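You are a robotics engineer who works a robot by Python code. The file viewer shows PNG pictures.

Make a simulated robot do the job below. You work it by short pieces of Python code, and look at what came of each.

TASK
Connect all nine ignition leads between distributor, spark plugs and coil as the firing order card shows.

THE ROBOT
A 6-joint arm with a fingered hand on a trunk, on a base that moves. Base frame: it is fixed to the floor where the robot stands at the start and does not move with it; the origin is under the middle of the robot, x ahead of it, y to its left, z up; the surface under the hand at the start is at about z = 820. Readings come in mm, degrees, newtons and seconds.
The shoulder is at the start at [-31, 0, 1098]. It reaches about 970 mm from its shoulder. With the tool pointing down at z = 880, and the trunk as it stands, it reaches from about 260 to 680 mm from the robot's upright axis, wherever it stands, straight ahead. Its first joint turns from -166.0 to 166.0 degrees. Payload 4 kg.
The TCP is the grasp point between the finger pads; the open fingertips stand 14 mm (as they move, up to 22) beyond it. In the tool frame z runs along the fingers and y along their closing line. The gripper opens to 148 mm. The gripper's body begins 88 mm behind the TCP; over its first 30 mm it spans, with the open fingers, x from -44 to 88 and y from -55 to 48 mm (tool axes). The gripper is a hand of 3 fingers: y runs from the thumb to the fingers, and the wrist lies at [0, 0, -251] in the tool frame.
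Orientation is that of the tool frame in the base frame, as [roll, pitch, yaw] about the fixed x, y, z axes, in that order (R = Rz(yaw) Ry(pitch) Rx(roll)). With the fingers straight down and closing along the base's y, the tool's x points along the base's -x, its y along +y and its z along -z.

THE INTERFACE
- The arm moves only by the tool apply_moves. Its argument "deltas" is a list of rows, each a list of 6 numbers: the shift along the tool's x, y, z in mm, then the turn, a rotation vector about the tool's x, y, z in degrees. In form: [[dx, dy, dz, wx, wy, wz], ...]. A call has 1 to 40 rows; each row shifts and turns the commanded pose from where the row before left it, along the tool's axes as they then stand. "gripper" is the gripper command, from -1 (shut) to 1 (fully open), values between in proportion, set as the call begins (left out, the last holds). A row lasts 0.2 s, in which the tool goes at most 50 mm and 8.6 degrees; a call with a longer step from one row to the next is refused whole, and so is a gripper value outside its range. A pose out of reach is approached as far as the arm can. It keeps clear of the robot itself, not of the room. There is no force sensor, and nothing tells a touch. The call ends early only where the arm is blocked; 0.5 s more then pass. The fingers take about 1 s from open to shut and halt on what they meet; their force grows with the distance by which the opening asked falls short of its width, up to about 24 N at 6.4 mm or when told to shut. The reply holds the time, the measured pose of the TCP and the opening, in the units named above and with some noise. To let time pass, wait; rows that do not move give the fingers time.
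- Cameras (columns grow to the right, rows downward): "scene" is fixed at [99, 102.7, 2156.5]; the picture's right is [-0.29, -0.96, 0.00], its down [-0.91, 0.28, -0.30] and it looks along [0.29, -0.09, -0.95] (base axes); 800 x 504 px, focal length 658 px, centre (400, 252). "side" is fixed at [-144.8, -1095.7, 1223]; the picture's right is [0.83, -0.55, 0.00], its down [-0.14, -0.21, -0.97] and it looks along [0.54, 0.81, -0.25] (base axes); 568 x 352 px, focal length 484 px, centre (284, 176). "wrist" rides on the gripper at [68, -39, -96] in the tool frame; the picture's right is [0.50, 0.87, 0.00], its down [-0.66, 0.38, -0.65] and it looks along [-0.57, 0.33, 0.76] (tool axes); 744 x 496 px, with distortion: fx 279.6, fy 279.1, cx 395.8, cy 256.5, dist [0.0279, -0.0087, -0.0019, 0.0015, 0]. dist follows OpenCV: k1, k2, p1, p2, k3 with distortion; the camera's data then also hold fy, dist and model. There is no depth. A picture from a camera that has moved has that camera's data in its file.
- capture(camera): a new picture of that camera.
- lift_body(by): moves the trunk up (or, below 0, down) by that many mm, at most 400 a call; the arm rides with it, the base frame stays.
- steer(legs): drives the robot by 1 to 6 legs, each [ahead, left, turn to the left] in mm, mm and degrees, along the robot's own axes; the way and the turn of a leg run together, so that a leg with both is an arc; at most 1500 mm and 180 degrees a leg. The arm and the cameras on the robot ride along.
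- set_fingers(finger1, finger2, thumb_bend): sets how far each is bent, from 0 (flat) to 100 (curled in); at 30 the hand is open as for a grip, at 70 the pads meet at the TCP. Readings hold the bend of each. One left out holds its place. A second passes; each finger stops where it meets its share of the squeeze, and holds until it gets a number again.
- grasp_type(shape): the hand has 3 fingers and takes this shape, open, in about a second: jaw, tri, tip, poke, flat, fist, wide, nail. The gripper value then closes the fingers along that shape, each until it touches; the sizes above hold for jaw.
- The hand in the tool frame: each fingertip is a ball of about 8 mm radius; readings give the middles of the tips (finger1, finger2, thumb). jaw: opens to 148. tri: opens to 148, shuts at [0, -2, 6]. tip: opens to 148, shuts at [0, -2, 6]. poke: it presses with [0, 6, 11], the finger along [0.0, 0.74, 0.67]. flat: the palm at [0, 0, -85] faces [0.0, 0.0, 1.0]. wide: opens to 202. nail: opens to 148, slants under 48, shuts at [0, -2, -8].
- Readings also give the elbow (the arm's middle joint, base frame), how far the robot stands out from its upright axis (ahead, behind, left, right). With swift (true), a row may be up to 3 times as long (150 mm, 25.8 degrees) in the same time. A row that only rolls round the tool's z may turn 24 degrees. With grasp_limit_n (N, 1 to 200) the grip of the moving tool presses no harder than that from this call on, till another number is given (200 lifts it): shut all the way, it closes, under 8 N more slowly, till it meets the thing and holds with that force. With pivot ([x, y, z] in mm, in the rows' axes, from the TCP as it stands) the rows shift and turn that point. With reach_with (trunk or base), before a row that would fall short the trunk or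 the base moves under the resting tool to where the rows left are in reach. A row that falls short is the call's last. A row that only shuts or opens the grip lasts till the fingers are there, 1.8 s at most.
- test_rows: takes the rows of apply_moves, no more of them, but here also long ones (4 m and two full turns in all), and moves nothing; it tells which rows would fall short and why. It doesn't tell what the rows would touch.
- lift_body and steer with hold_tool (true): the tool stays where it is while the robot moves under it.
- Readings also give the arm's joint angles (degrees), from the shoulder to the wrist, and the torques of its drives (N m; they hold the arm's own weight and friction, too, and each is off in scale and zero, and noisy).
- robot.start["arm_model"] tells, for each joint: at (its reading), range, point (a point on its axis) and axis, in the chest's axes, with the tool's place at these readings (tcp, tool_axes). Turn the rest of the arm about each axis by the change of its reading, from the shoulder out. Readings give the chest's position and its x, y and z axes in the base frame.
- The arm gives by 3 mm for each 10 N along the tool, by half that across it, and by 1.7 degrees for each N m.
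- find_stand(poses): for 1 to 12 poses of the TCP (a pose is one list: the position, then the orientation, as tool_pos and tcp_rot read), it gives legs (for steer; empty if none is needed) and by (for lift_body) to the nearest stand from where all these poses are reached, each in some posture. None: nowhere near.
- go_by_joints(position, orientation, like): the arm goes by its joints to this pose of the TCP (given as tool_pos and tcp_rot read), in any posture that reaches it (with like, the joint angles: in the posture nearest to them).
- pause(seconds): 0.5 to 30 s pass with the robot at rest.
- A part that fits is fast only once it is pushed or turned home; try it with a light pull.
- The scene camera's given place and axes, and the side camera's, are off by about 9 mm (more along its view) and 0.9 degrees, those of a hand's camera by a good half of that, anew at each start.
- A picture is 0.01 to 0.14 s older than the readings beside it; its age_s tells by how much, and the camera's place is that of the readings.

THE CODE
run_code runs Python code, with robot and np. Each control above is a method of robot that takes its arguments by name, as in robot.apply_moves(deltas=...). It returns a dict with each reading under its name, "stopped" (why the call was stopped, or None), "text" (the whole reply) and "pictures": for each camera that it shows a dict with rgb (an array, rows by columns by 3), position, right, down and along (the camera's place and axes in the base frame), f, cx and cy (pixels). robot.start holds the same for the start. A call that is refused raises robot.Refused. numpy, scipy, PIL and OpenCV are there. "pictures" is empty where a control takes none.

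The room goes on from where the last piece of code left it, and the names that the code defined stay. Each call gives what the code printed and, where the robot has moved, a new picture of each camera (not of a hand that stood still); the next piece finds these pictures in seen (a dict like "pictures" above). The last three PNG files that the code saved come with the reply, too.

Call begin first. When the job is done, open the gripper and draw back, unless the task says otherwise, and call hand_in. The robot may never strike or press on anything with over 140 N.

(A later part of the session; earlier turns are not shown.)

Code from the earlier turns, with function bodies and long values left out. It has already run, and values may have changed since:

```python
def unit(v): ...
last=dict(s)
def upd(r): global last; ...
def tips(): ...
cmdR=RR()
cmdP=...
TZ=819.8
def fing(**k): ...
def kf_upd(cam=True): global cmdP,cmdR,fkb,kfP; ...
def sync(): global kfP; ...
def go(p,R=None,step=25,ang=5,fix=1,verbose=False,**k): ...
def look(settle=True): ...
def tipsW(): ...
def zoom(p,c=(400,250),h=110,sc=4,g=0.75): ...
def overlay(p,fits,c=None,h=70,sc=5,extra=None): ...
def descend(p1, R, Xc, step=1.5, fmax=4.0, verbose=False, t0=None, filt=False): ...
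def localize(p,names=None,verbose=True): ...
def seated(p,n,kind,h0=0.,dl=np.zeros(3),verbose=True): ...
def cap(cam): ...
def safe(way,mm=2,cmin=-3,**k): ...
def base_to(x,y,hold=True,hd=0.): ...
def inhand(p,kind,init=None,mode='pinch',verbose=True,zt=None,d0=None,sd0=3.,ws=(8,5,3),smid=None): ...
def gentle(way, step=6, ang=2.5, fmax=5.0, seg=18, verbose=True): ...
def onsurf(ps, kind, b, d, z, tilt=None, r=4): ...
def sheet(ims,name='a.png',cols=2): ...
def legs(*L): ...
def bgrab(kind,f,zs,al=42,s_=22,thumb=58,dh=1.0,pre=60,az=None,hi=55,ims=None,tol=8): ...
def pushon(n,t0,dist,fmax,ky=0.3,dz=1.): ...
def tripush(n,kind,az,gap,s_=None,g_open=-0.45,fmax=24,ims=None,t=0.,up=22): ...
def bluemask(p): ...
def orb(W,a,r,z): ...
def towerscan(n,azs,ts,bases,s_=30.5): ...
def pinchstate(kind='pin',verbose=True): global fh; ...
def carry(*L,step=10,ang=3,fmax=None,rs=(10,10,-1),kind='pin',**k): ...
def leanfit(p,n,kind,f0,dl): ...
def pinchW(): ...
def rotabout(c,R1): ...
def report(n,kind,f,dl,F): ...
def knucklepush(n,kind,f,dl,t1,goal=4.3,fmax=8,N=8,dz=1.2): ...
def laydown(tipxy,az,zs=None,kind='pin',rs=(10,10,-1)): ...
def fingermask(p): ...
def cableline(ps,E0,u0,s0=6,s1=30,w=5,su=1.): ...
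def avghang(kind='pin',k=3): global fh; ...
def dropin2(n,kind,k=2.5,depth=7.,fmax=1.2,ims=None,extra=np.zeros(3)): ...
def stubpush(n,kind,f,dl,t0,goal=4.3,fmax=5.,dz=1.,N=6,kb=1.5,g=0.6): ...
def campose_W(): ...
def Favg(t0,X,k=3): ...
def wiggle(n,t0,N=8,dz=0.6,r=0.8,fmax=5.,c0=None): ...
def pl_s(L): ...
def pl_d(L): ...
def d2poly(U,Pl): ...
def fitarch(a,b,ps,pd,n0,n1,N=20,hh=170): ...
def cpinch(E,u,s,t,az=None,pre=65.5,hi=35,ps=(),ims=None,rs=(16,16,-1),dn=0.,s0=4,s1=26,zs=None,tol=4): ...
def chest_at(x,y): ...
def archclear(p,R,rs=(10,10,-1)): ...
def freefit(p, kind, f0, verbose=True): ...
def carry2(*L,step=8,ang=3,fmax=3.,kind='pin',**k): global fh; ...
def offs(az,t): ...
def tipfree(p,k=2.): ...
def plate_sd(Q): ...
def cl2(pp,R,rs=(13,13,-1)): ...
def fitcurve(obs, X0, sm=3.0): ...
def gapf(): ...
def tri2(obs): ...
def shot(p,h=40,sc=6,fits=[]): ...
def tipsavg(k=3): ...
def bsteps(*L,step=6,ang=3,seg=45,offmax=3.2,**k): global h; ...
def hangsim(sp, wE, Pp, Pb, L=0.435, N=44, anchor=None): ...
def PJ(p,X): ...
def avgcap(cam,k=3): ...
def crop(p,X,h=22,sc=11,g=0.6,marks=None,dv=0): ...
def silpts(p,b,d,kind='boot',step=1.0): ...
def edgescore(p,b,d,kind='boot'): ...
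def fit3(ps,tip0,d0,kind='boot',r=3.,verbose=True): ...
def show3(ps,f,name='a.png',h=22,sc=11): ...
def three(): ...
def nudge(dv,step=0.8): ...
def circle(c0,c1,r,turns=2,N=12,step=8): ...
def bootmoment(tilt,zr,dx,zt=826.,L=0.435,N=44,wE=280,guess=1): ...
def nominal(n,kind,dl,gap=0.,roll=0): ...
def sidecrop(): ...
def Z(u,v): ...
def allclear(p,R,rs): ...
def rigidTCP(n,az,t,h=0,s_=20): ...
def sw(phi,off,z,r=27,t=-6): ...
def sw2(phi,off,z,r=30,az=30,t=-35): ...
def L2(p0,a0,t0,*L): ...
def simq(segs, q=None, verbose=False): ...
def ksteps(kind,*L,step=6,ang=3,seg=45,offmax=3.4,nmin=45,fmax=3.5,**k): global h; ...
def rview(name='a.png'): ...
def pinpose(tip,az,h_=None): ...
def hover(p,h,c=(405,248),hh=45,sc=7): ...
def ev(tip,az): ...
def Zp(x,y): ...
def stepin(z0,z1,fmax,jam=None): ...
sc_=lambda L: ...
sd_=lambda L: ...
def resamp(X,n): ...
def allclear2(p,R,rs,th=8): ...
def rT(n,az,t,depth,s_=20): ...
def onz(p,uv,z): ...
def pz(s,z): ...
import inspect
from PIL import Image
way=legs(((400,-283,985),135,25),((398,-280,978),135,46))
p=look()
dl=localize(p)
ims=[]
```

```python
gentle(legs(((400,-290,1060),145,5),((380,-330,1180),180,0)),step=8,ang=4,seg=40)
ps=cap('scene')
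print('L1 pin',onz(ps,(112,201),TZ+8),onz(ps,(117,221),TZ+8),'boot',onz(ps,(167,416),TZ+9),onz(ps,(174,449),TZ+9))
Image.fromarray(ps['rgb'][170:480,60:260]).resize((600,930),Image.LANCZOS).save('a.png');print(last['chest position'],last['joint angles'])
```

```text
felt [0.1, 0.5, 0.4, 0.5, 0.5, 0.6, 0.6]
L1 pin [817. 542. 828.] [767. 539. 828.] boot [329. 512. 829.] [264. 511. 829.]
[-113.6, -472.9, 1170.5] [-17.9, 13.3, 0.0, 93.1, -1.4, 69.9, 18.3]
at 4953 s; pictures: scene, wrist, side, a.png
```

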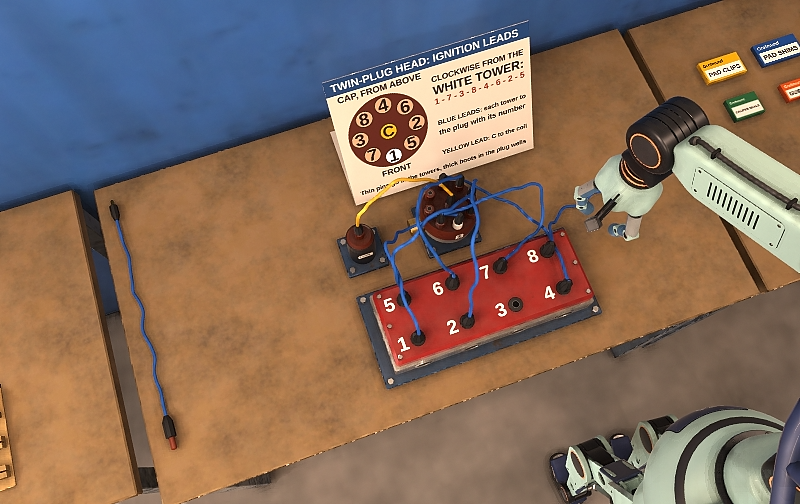

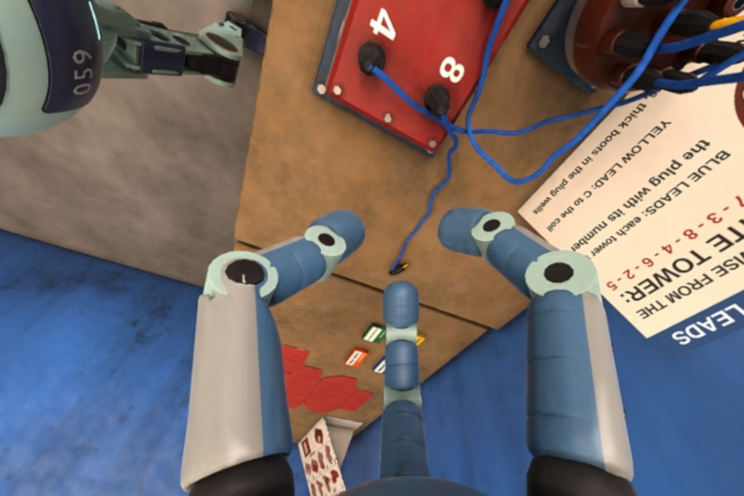

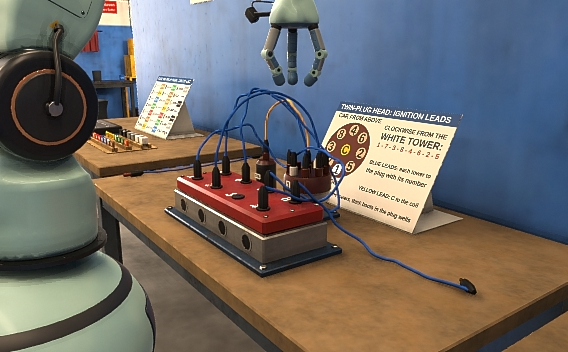

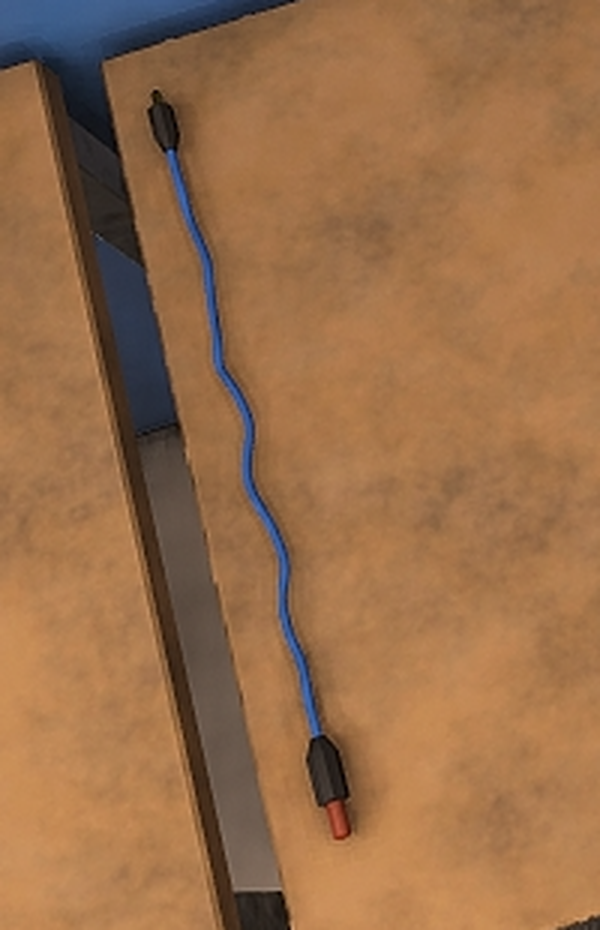

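```python
gentle(legs(((330,-350,1260),180,0)),step=12,ang=4,seg=60,verbose=False)
base_to(-60,330,hold=False);print(cmdP,last['joint angles'])
for b in [(-60,330),(-51,365),(-100,365),(-30,250)]:
    print(b,simq([(b,[((330,500,1000),180,-30),((313,512,829),180,-46),((260,300,850),215,-46),((240,150,850),230,-46)])]))
```

```text
base [-47.1, 333.8, -1.4] None []
[ 364.49  444.8  1258.39] [-17.3, 3.4, 0.0, 93.1, -1.3, 79.9, 17.4]
(-60, 330) [(31, 6, [4.0, 50.0, 0.0, 116.0, -49.0, 52.0, -11.0])]
(-51, 365) [(30, 7, [9.0, 50.0, 0.0, 117.0, -53.0, 51.0, -11.0])]
(-100, 365) [(31, 6, [8.0, 52.0, 0.0, 107.0, -48.0, 55.0, -18.0])]
(-30, 250) [(25, 6, [-7.0, 49.0, 0.0, 122.0, -42.0, 50.0, -5.0])]
at 4963 s; pictures: scene, wrist, side
```

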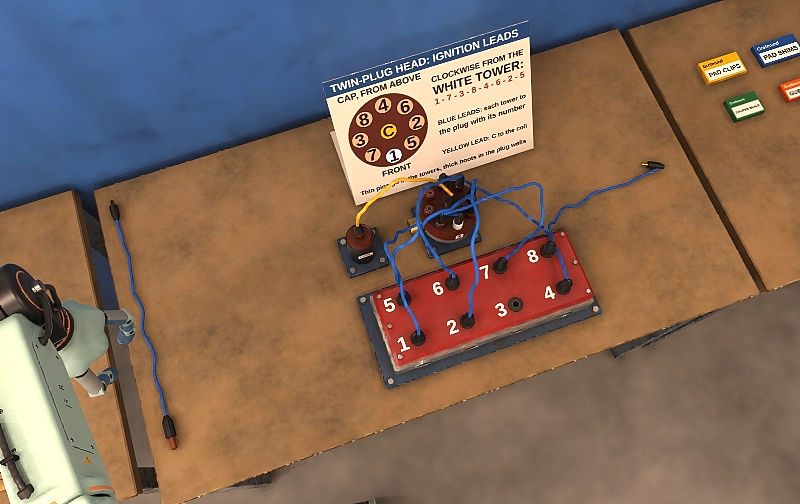

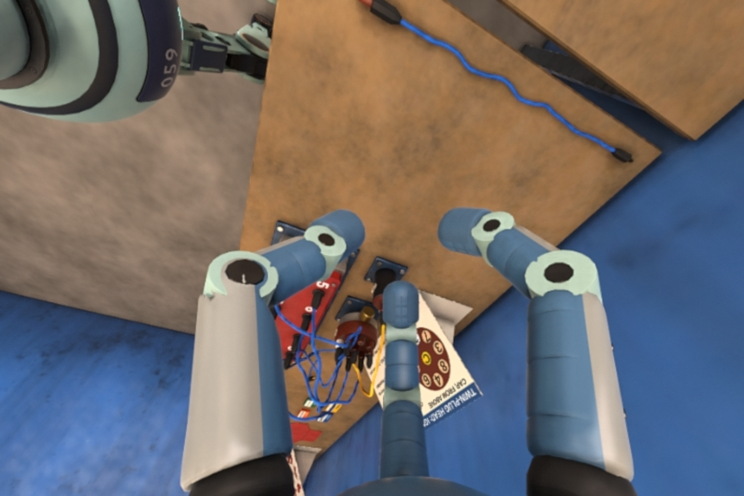

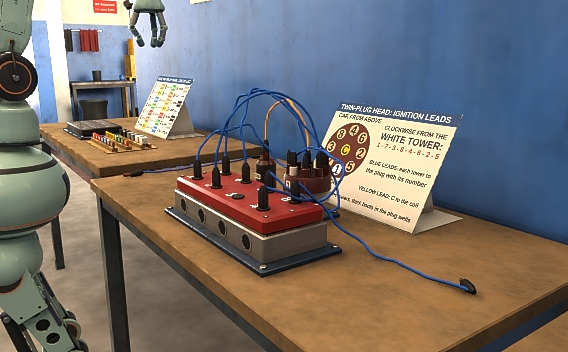

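```python
fing(finger1=60,finger2=60,thumb_bend=58)
way=legs(((330,500,1000),180,-30),((318,512,895),180,-46));print(safe(way))
for w in way: go(*w,step=15,ang=5,fix=0)
go(cmdP,None,fix=1);p=look()
f=onsurf(p,'boot',[288,511.5,TZ+9],[-1,0,0],TZ,None,r=5);sheet([overlay(p,f,c=tuple(np.round(PJ(p,f['b']-f['d']*10)[0]).astype(int)),h=60,sc=5)],'a.png',1)
```

```text
bend [60.0, 60.0, 57.0] tips [[22.4, 12.8, 6.1], [-23.0, 12.9, 6.2], [-0.2, -31.5, 5.9]]
{'q': [-19.0, 56.0, 0.0, 84.0, 12.0, 81.0, 12.0], 'margin': 33.7, 'err': 0.0, 'jump': 4.4, 'clear': [(54.4, 'table', 'finger'), (316.1, 'wall', 'wrist'), (374.2, 'head', 'finger')]}
fit [284.3  512.82 829.3 ] [-1.   -0.04  0.01] az -177.6 tilt 0.6 roll -2 98 164 0.23
at 4972 s; pictures: scene, wrist, side, a.png
```

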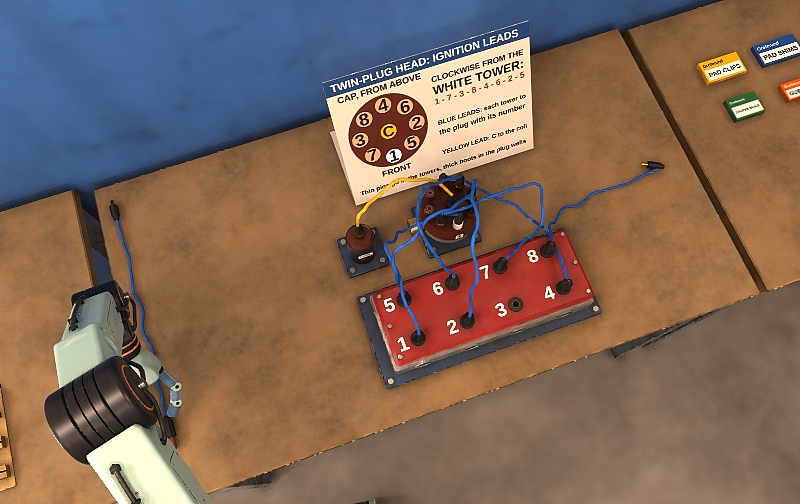

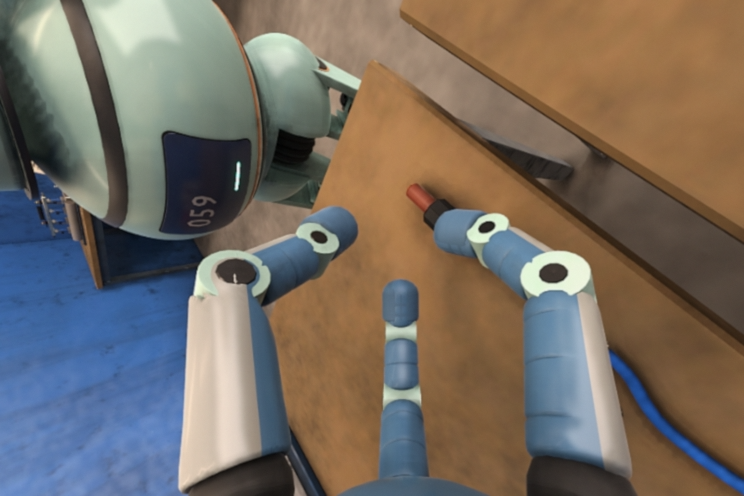

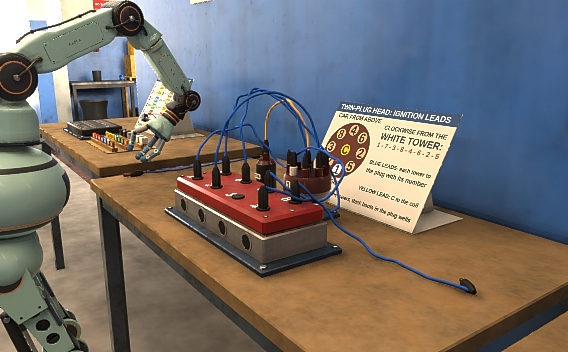

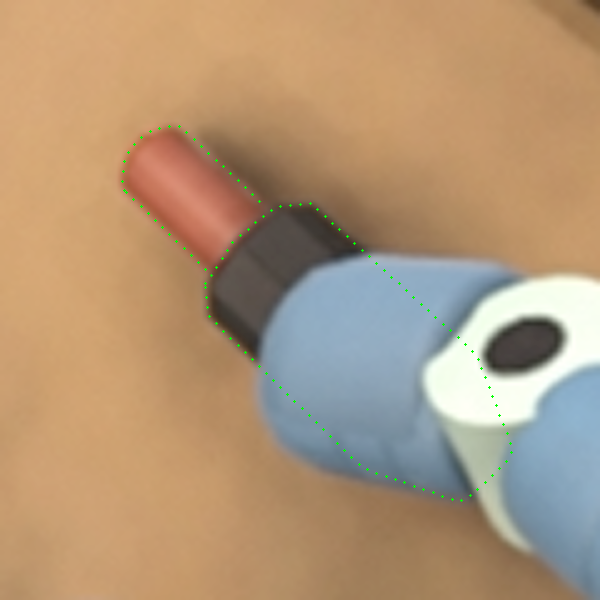

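```python
ims=[];g=bgrab('boot',f,TZ,al=44,s_=23,dh=0.7,az=182,ims=ims)
go(cmdP+[0,0,15],None,step=2,fix=0);fing(finger1=70,finger2=70,thumb_bend=66.8);p=look();h=inhand(p,'boot',mode='two',d0=cmdR.T@g['d'],sd0=6)
ims.append(hover(p,h,c=(400,245),hh=70,sc=4));sheet(ims,'a.png',2)
```

```text
bend [60.0, 60.0, 57.0] tips [[22.4, 12.8, 6.1], [-23.0, 12.9, 6.2], [-0.2, -31.5, 5.9]]
{'q': [-20.0, 61.0, 0.0, 83.0, 11.0, 77.0, 10.0], 'margin': 35.1, 'err': 0.0, 'jump': 3.5, 'clear': [(2.9, 'table', 'finger'), (328.9, 'wall', 'wrist'), (371.4, 'head', 'finger')]}
fit [285.77 513.17 828.96] [-1.   -0.05  0.01] az -177.1 tilt 0.8 roll 2 149 201 0.18
down False [ 0.59 -1.06  5.24] left 0.0
bend [63.0, 64.0, 57.0] tips [[15.5, 7.4, 8.9], [-16.1, 7.0, 8.5], [-0.2, -31.5, 5.9]]
gap 31.6 height [ 9.48 10.04 39.54]
bend [64.0, 65.0, 66.0] tips [[16.4, 6.2, 8.9], [-14.8, 4.8, 8.4], [0.4, -14.8, 6.3]]
in hand: tip [ -0.76 -26.68  40.92] al 44.8 yaw -1.3 s 22.7 off [0.5 0.5 0.5] n 126 213 rms 0.27 tipd [16.1, 15.0, 15.9] | W [258.06 510.49 845.91] [-1.   -0.07  0.02]
at 4988 s; pictures: scene, wrist, side, a.png
```

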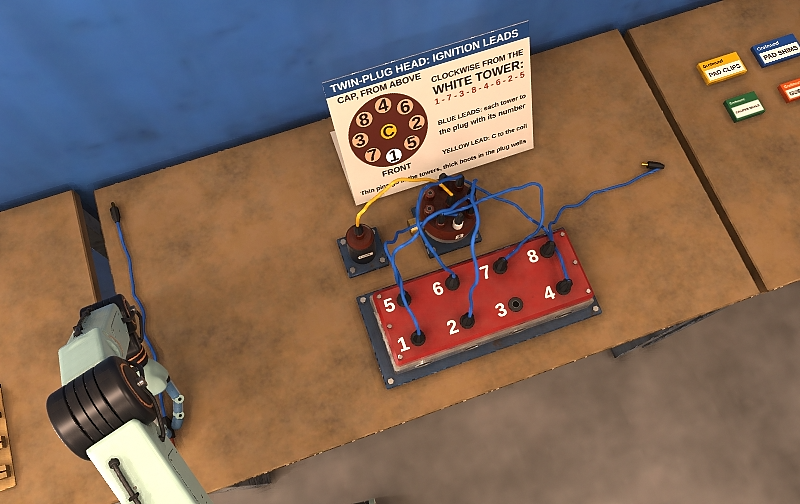

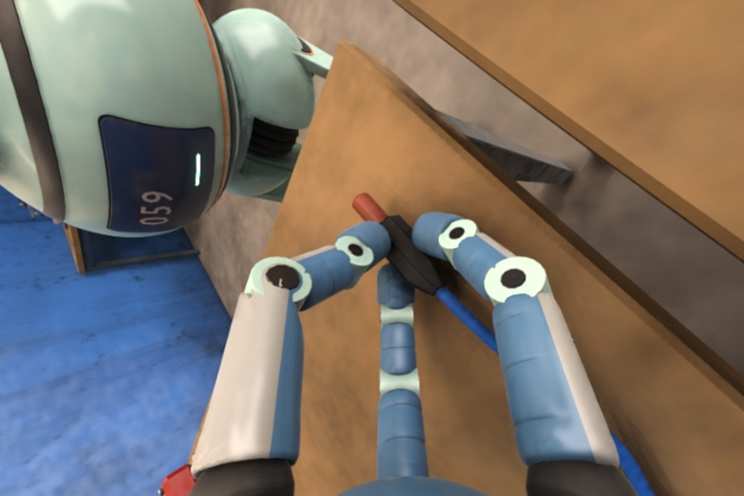

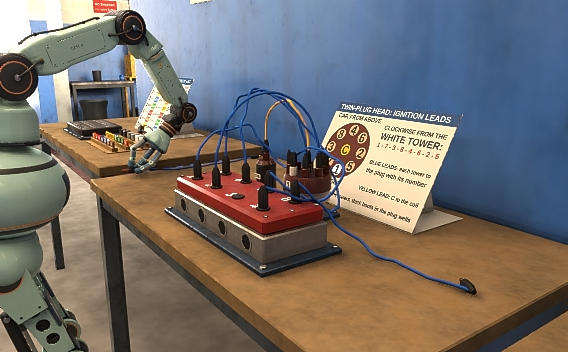

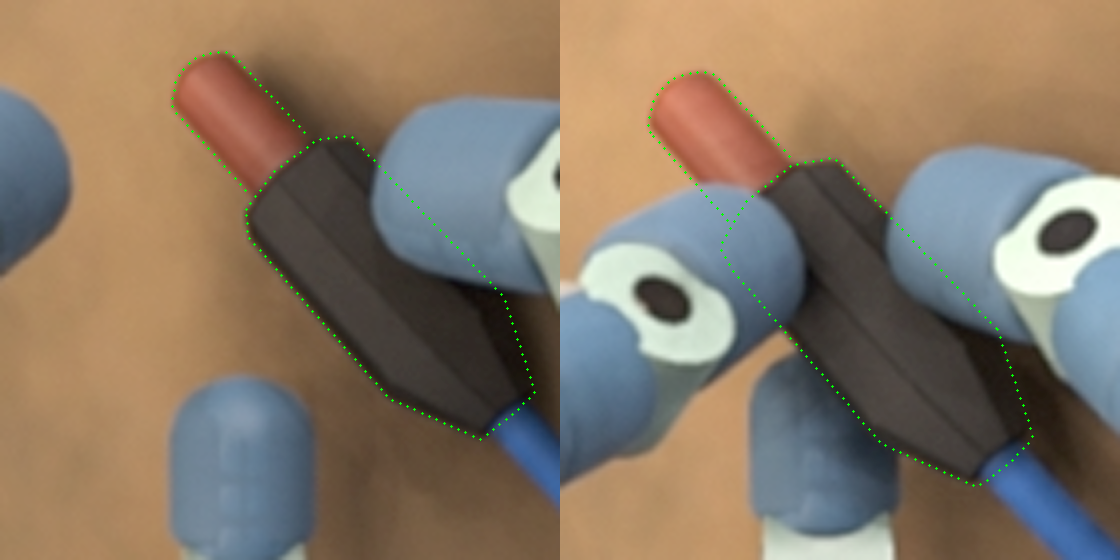

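```python
W=[((285,400,848),197,-46),((275,280,848),212,-46),((275,175,846),222,-46)]
print(simq([((-47,334),W)]))
ok=ksteps('boot',*W,step=8,seg=65);print(ok)
ps=cap('scene')
```

```text
[(37, 6, [3.0, 52.0, 0.0, 108.0, -38.0, 58.0, -14.0])]
{'q': [3.0, 52.0, 0.0, 108.0, -38.0, 58.0, -14.0], 'margin': 38.5, 'err': 0.0, 'jump': 3.4, 'clear': [(7.9, 'table', 'finger'), (70.8, 'head', 'finger'), (156.7, 'plug w1', 'finger')]}
[295. 456. 852.] az 190 t -46 al 45 yaw -1 s 22.7 [0.7 0.3 0.4] n 121 gap 31.1 res 0.9
[286. 401. 848.] az 197 t -46 al 45 yaw -1 s 22.5 [0.3 0.4 0.4] n 111 gap 31.1 res 0.7
[281. 340. 848.] az 204 t -46 al 45 yaw -1 s 22.9 [0.6 0.2 0.2] n 120 gap 31.1 res 0.9
[274. 280. 849.] az 212 t -46 al 44 yaw -1 s 22.9 [0.8 0.2 0.2] n 128 gap 31.1 res 0.9
[275. 229. 846.] az 217 t -46 al 44 yaw -1 s 22.9 [0.5 0.3 0.3] n 129 gap 31.1 res 0.5
[274. 174. 845.] az 222 t -46 al 44 yaw -1 s 22.7 [0.3 0.5 0.5] n 105 gap 31.1 res 1.1
True
at 4999 s; pictures: scene, wrist, side
```

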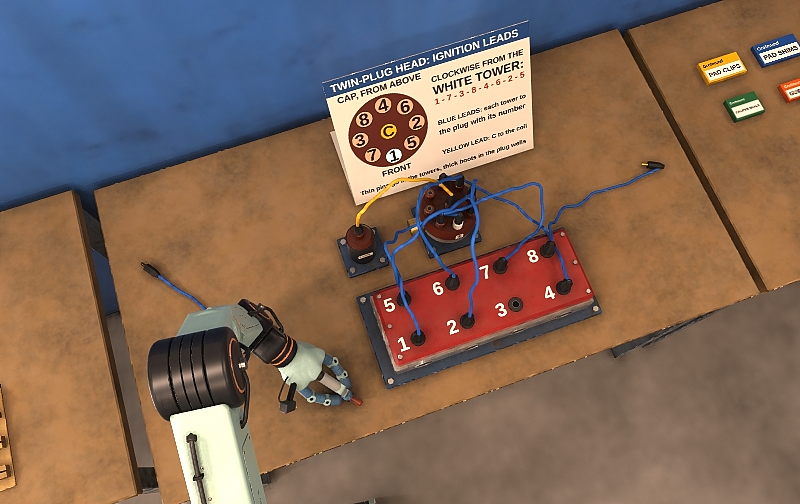

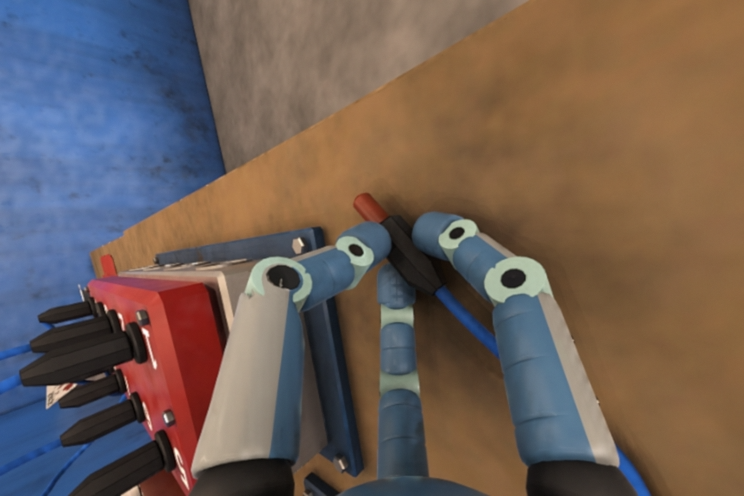

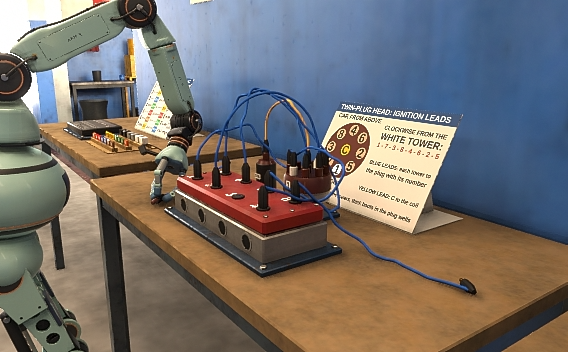

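```python
a_=onz(ps,(141.5,263.5),TZ+8);b_=onz(ps,(159,275),TZ+8);d_=unit(a_-b_);azp=np.degrees(np.arctan2(d_[1],d_[0]));print(a_,b_,azp)
gp=b_+d_*16
for b in [(-47,334),(-51,365),(-15,250)]:
    print(b,simq([(b,[((350,300,1000),180,-20),((500,400,1000),azp,-46),(tuple(gp),azp,-46),((450,330,1100),azp,-40),((400,300,1340),azp,-30)])]))
```

```text
[656. 505. 828.] [620. 475. 828.] 39.8055710922652
(-47, 334) [(24, 17, [18.0, -6.0, 0.0, 96.0, 28.0, 72.0, 116.0])]
(-51, 365) [(27, 16, [22.0, -3.0, 0.0, 93.0, 29.0, 74.0, 112.0])]
(-15, 250) [(16, 20, [4.0, -13.0, 0.0, 103.0, 23.0, 66.0, 129.0])]
at 4999 s; pictures: none, as the robot has not moved
```

```python
R_=cmdR.copy();go(cmdP-[0,0,10],None,step=2,fix=0);ok,F=descend(cmdP-[0,0,4.5],R_,cmdP-[0,0,4.5],step=1.2,fmax=2.);print(ok,F,tipsW()[:,2]-TZ)
fing(finger1=60,finger2=60,thumb_bend=58);go(cmdP+[0,0,40],None,step=5,fix=0)
way=legs(((350,300,1000),180,-20),((500,400,1000),azp,-46),(tuple(gp+[0,0,60]),azp,-46));print(safe(way))
for w in way: go(*w,step=18,ang=6,fix=0)
go(cmdP,None,fix=1);p=look();ps=cap('scene')
f=onsurf(p,'pin',b_+d_*36,d_,TZ,None,r=6);sheet([overlay(p,f,c=tuple(np.round(PJ(p,f['b']-f['d']*10)[0]).astype(int)),h=60,sc=5)],'a.png',1)
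```

```text
False [-0.04 -0.71  2.4 ] [ 7.47  8.11 23.94]
bend [63.0, 63.0, 56.0] tips [[20.8, 5.5, 6.5], [-20.2, 4.1, 8.0], [-0.1, -33.0, 5.6]]
{'q': [-5.0, 53.0, 0.0, 91.0, 108.0, 26.0, 43.0], 'margin': 25.1, 'err': 0.0, 'jump': 12.8, 'clear': [(47.4, 'table', 'finger'), (92.6, 'head', 'finger'), (159.9, 'plug w1', 'finger')]}
fit [647.63 502.45 827.25] [ 0.78  0.63 -0.  ] az 38.9 tilt -0.2 roll -1 72 127 0.26
at 5018 s; pictures: scene, wrist, side, a.png
```

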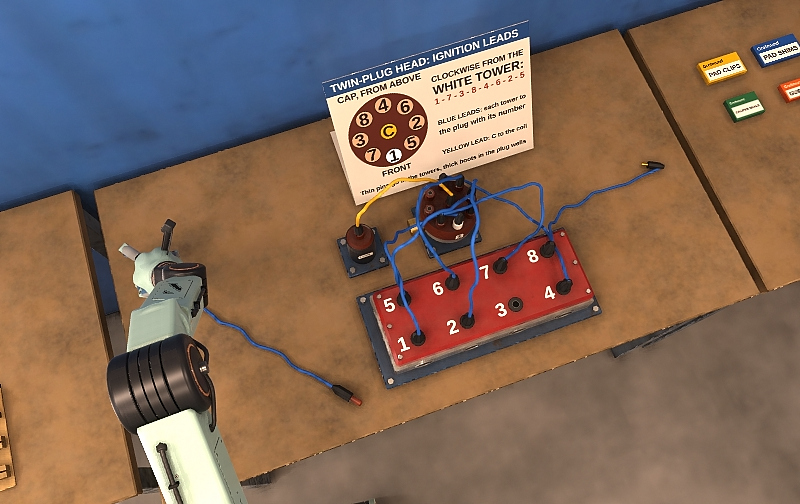

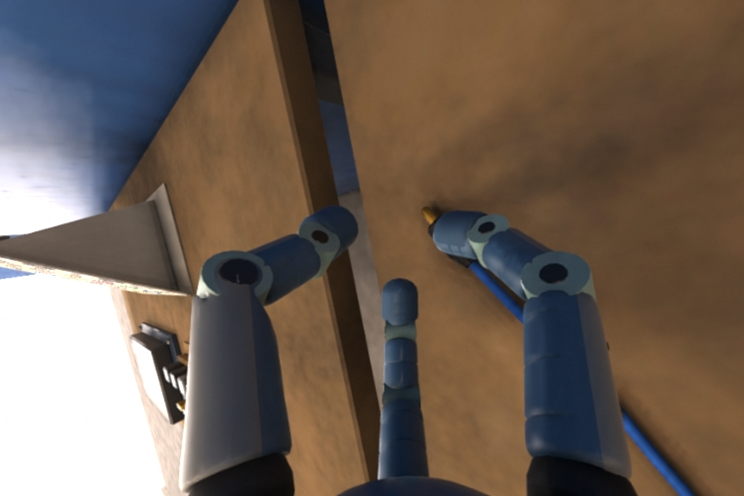

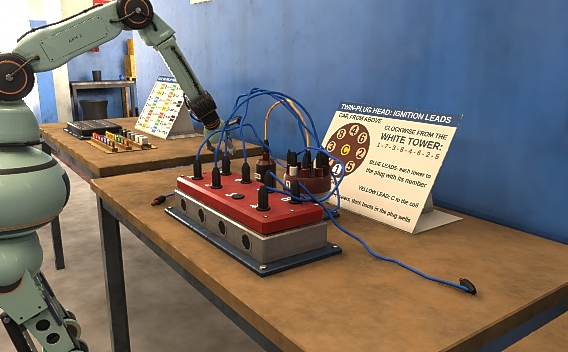

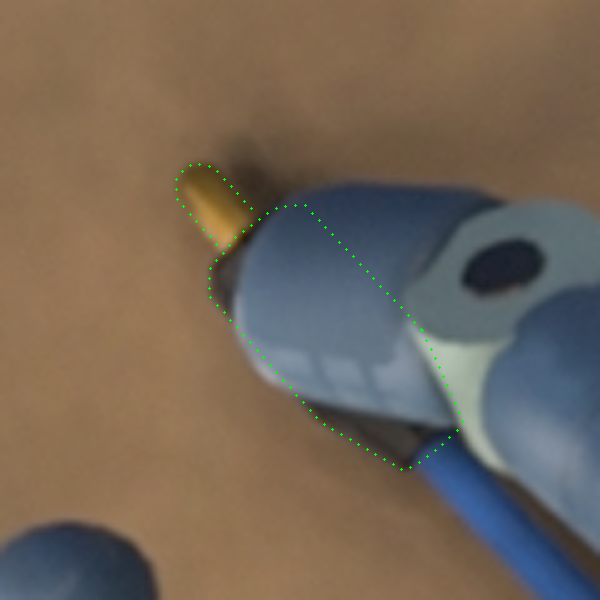

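```python
ims=[];g=bgrab('pin',f,TZ,al=45,s_=20,dh=1.7,pre=62,az=39,ims=ims)
go(cmdP+[0,0,15],None,step=2,fix=0);fing(finger1=70,finger2=70,thumb_bend=67.5);p=look();h=inhand(p,'pin',mode='two',d0=cmdR.T@g['d'],sd0=6)
ims.append(hover(p,h,c=(400,245),hh=70,sc=4));sheet(ims,'a.png',2)
```

```text
bend [62.0, 62.0, 58.0] tips [[20.3, 10.9, 5.3], [-20.3, 12.4, 5.9], [0.2, -32.1, 6.0]]
{'q': [-6.0, 59.0, 0.0, 88.0, 114.0, 25.0, 38.0], 'margin': 50.5, 'err': 0.0, 'jump': 5.1, 'clear': [(1.6, 'table', 'finger'), (192.5, 'wall', 'cam'), (262.5, 'coil', 'wrist')]}
fit [646.7  501.3  827.18] [0.78 0.62 0.  ] az 38.3 tilt 0.0 roll -1 101 150 0.19
down True [0.2  0.46 2.56] left 0.0
bend [64.0, 64.0, 58.0] tips [[15.7, 9.3, 8.0], [-14.9, 9.6, 8.0], [0.2, -32.1, 6.0]]
gap 30.6 height [ 7.66  7.45 38.35]
bend [64.0, 64.0, 67.0] tips [[15.0, 7.1, 9.8], [-15.7, 6.8, 9.1], [-0.1, -13.4, 5.8]]
in hand: tip [ -1.5  -15.99  34.96] al 49.0 yaw -0.6 s 19.8 off [ 0.8 -2.8 -3.2] n 92 158 rms 0.22 tipd [16.6, 15.3, 20.4] | W [661.3  513.34 842.04] [0.77 0.63 0.07]
at 5034 s; pictures: scene, wrist, side, a.png
```

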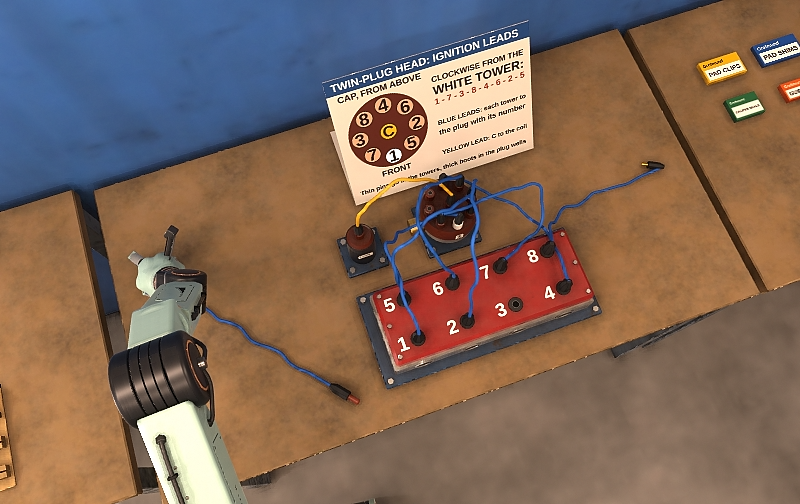

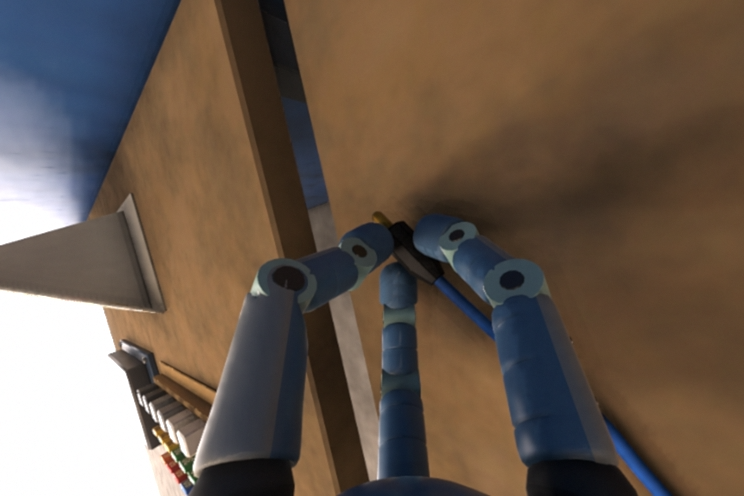

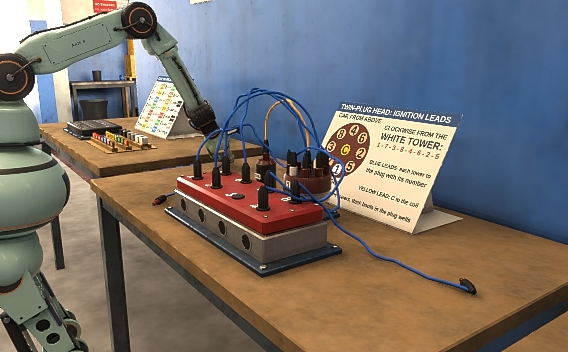

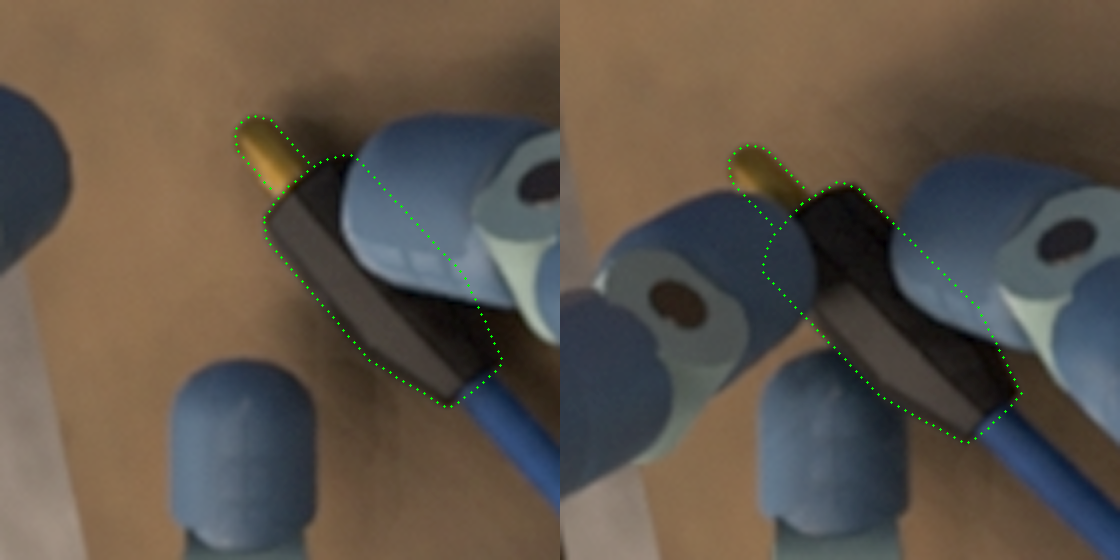

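```python
go(cmdP+[-15,-12,35],None,step=3,fix=0);ims=[]
for i in range(3):
    p=look();h2=inhand(p,'pin',h,mode='two');print(last['fingertips'],last['bend'],gapf())
ims.append(hover(p,h2,c=(405,248),hh=50,sc=7));sheet(ims,'a.png',1)
```

```text
in hand: tip [-1.19 -7.17 31.19] al 41.2 yaw -2.1 s 12.2 off [-0.1 -3.2 -2.8] n 27 157 rms 0.30 tipd [12.7, 13.1, 21.4] | W [638.83 496.33 872.57] [ 0.76  0.65 -0.06]
[[11.9, 7.2, 9.0], [-12.5, 6.9, 8.0], [-0.1, -13.4, 5.8]] [66.0, 66.0, 67.0] 24.422325851564587
in hand: tip [-0.65 -8.1  32.58] al 41.7 yaw -0.8 s 13.8 off [-0.  -3.5 -3.1] n 28 158 rms 0.24 tipd [12.9, 13.3, 21.8] | W [640.44 496.96 872.26] [ 0.77  0.63 -0.06]
[[11.9, 7.2, 9.0], [-12.5, 6.9, 8.0], [-0.1, -13.4, 5.8]] [66.0, 66.0, 67.0] 24.422325851564587
in hand: tip [ -0.3  -12.46  33.69] al 48.1 yaw -0.1 s 17.0 off [-0.1 -3.8 -4.3] n 23 159 rms 0.21 tipd [13.2, 13.7, 21.4] | W [643.67 499.1  874.58] [0.78 0.62 0.06]
[[11.9, 7.2, 9.0], [-12.5, 6.9, 8.0], [-0.1, -13.4, 5.8]] [66.0, 66.0, 67.0] 24.422325851564587
at 5039 s; pictures: scene, wrist, side, a.png
```

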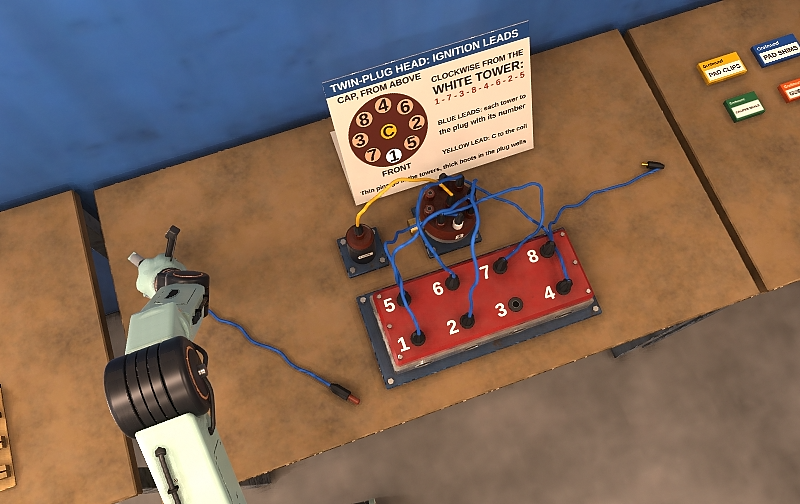

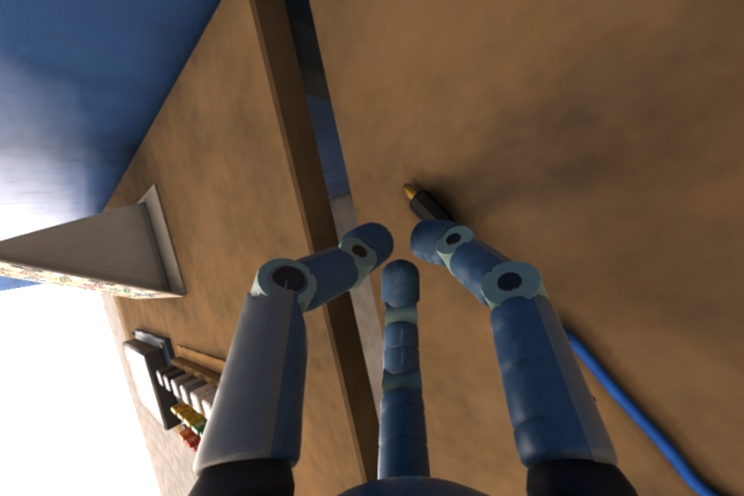

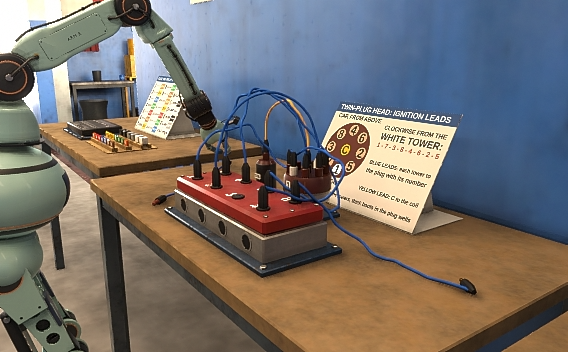

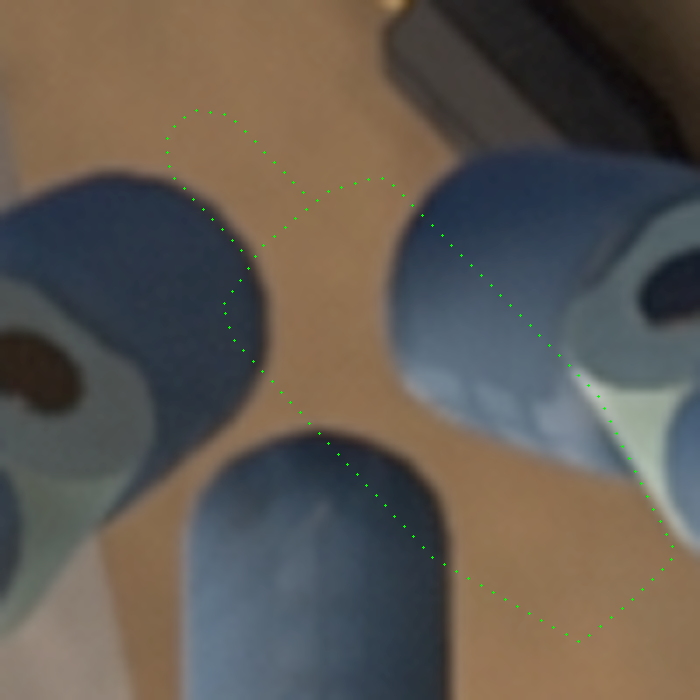

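```python
fing(finger1=60,finger2=60,thumb_bend=58);p=look()
f=onsurf(p,'pin',g['b']+[2,0,0],g['d'],TZ,0,r=6)
ims=[];g=bgrab('pin',f,TZ,al=45,s_=19,dh=1.1,pre=62,az=39,ims=ims,hi=35)
def meas(tag):
    global h
    p=look(False);h=inhand(p,'pin',init=h,mode='two',verbose=False);T=tips()
    print(tag,'b',h['b'].round(1),'al %.1f yaw %.1f s %.1f'%(h['al'],h['yaw'],h['s']),'off',h['off'].round(1),'n',h['n'],'mid',((T[0]+T[1])/2).round(1),'gap %.1f'%gapf(),last['bend']);return p
h=dict(b=cmdR.T@(g['b']-cmdP),F=cmdR.T@g['F']);print('expected',h['b'].round(1));p=meas('closed')
go(cmdP+[0,0,4],None,step=1,fix=0);p=meas('up4');go(cmdP+[0,0,4],None,step=1,fix=0);p=meas('up8')
for i in range(3): upd(robot.pause(seconds=2));p=meas('wait')
ims.append(hover(p,h,c=(400,245),hh=70,sc=4));sheet(ims,'a.png',2)
```

```text
bend [60.0, 60.0, 57.0] tips [[22.9, 13.2, 7.2], [-23.2, 13.6, 5.8], [0.3, -31.6, 6.2]]
fit [652.72 504.4  827.51] [0.77 0.63 0.  ] az 39.4 tilt 0.2 roll -3 74 121 0.18
bend [62.0, 62.0, 57.0] tips [[20.8, 11.7, 5.5], [-19.3, 11.2, 5.8], [0.3, -31.6, 6.2]]
{'q': [-6.0, 60.0, 0.0, 87.0, 111.0, 25.0, 41.0], 'margin': 53.2, 'err': 0.0, 'jump': 6.7, 'clear': [(1.1, 'table', 'finger'), (185.9, 'wall', 'cam'), (263.8, 'coil', 'wrist')]}
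fit [651.7  504.01 827.28] [0.78 0.63 0.  ] az 39.1 tilt 0.1 roll -1 94 149 0.15
down True [-0.35  0.12  1.47] left 0.0
bend [64.0, 65.0, 57.0] tips [[15.0, 7.6, 7.3], [-14.2, 9.0, 7.3], [0.3, -31.6, 6.2]]
gap 29.2 height [ 8.83  7.84 37.33]
expected [ 0.  -3.4 20.2]
closed b [ 0.4 -4.1 20.9] al 44.2 yaw 0.0 s 18.4 off [-0.  -0.4 -0.4] n 85 mid [0.4 8.3 7.3] gap 29.2 [64.0, 65.0, 57.0]
Traceback (most recent call last):
  File "code487", line 9, in <module>
    go(cmdP+[0,0,4],None,step=1,fix=0);p=meas('up4');go(cmdP+[0,0,4],None,step=1,fix=0);p=meas('up8')
    ~~^^^^^^^^^^^^^^^^^^^^^^^^^^^^^^^^
  File "code17", line 34, in go
    if not raw([(p,R)],step,ang,**k): raise RuntimeError('move failed at %s q %s'%(P(),last['joint angles']))
           ~~~^^^^^^^^^^^^^^^^^^^^^^
  File "code17", line 30, in raw
    if filt: kf_upd()
             ~~~~~~^^
  File "code17", line 12, in kf_upd
    a,b=meas();zs.append((a,[1,0],0.5));Rs.append(b)
        ~~~~^^
TypeError: meas() missing 1 required positional argument: 'tag'
at 5052 s; pictures: scene, wrist, side
```

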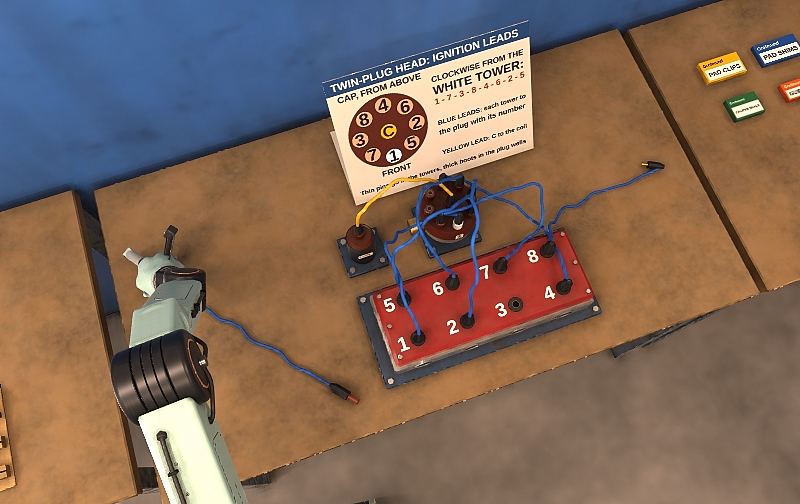

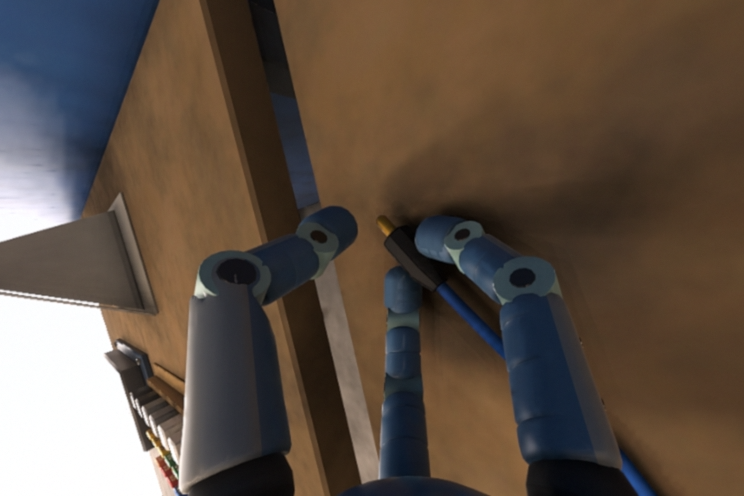

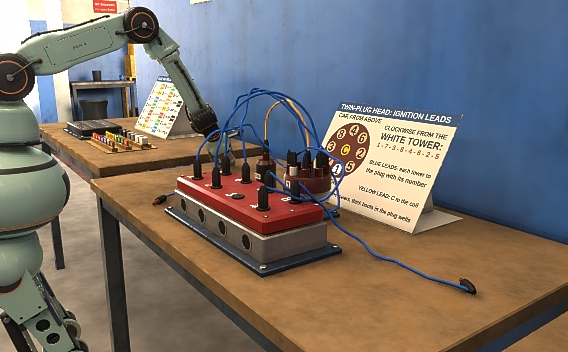

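```python
import linecache,re
print(last['bend'],last['fingertips']);print(last['text'])
srcs={}
for i in range(1,500):
    L=linecache.getlines('code%d'%i)
    if L: srcs[i]=''.join(L)
print(len(srcs),[i for i,s in srcs.items() if re.search(r'def meas\(',s)])
for i,s in srcs.items():
    m=re.search(r'def meas\(\).*?(?=\ndef |\n[a-zA-Z])',s,re.S)
    if m: print(i,m.group(0))
```

```text
[64.0, 64.0, 57.0] [[14.5, 7.9, 8.0], [-13.6, 10.5, 7.0], [0.3, -31.6, 6.2]]
time: 5051.9
tool_pos: [638.0, 496.2, 842.4]
tcp_rot: [-135.1, 0.0, -51.0]
finger_gap: 28.0
shape: fingers
bend: [64.0, 64.0, 57.0]
fingertips: [[14.5, 7.9, 8.0], [-13.6, 10.5, 7.0], [0.3, -31.6, 6.2]]
joint angles: [-6.4, 59.3, 0.0, 86.8, 111.4, 24.7, 40.8]
joint torques: [-0.9, -19.2, -0.16, -3.39, 0.38, 0.6, -0.03]
elbow: [299.8, 367.1, 1303.4]
joints allow a turn about the tool's z of: [130.0, -210.0]
trunk travel left (down, up): [-315.0, 2.0]
robot x, y, heading: [-47.1, 333.7, -1.4]
stands out: [715.0, 260.0, 350.0, 260.0]
chest position: [-82.6, 334.0, 1169.5]
chest axes: [[0.9972, -0.0236, -0.0708], [0.0237, 0.9997, 0.0], [0.0708, -0.0017, 0.9975]]
488 [9, 487]
9 def meas():
    p=robot.capture(camera='wrist')['pictures']['wrist']
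    return campose(p)
at 5052 s; pictures: none, as the robot has not moved
```

```python
exec(re.search(r'def meas\(\).*?(?=\ndef |\n[a-zA-Z])',srcs[9],re.S).group(0));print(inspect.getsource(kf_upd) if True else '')
def gripchk(tag,kind='pin'):
    global h
    p=look(False);h=inhand(p,kind,init=h,mode='two',verbose=False);T=tips()
    print(tag,'b',h['b'].round(1),'al %.1f yaw %.1f s %.1f'%(h['al'],h['yaw'],h['s']),'off',h['off'].round(1),'n',h['n'],'mid',((T[0]+T[1])/2).round(1),'gap %.1f'%gapf(),last['bend']);return p
sync();p=gripchk('up4');go(cmdP+[0,0,5],None,step=1,fix=0);p=gripchk('up9')
for i in range(3): upd(robot.pause(seconds=2));p=gripchk('wait')
sheet([hover(p,h,c=(405,250),hh=55,sc=6)],'a.png',1)
```

```text
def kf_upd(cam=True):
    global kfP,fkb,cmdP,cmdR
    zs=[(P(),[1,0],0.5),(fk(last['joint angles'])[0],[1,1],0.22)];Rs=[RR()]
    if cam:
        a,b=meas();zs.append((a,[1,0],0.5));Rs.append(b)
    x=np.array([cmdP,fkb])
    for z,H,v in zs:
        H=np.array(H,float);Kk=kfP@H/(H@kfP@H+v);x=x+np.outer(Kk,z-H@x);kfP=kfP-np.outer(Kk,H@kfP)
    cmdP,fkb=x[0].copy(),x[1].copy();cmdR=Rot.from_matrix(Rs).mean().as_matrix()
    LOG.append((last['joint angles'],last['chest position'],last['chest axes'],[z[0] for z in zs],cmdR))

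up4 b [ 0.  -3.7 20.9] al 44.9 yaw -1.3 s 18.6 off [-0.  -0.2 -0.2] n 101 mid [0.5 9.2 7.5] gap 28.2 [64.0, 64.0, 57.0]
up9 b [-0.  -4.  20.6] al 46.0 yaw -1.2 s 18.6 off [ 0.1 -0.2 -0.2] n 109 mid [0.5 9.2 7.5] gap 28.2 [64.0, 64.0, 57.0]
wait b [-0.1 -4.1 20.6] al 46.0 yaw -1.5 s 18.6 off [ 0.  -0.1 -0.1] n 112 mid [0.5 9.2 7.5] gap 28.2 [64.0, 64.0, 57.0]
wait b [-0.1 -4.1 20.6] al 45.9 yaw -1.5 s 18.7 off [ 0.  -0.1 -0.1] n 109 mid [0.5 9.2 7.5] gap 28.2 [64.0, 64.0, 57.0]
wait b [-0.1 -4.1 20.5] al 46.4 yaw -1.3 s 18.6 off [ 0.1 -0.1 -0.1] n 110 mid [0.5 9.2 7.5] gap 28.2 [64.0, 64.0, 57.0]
at 5059 s; pictures: scene, wrist, side, a.png
```

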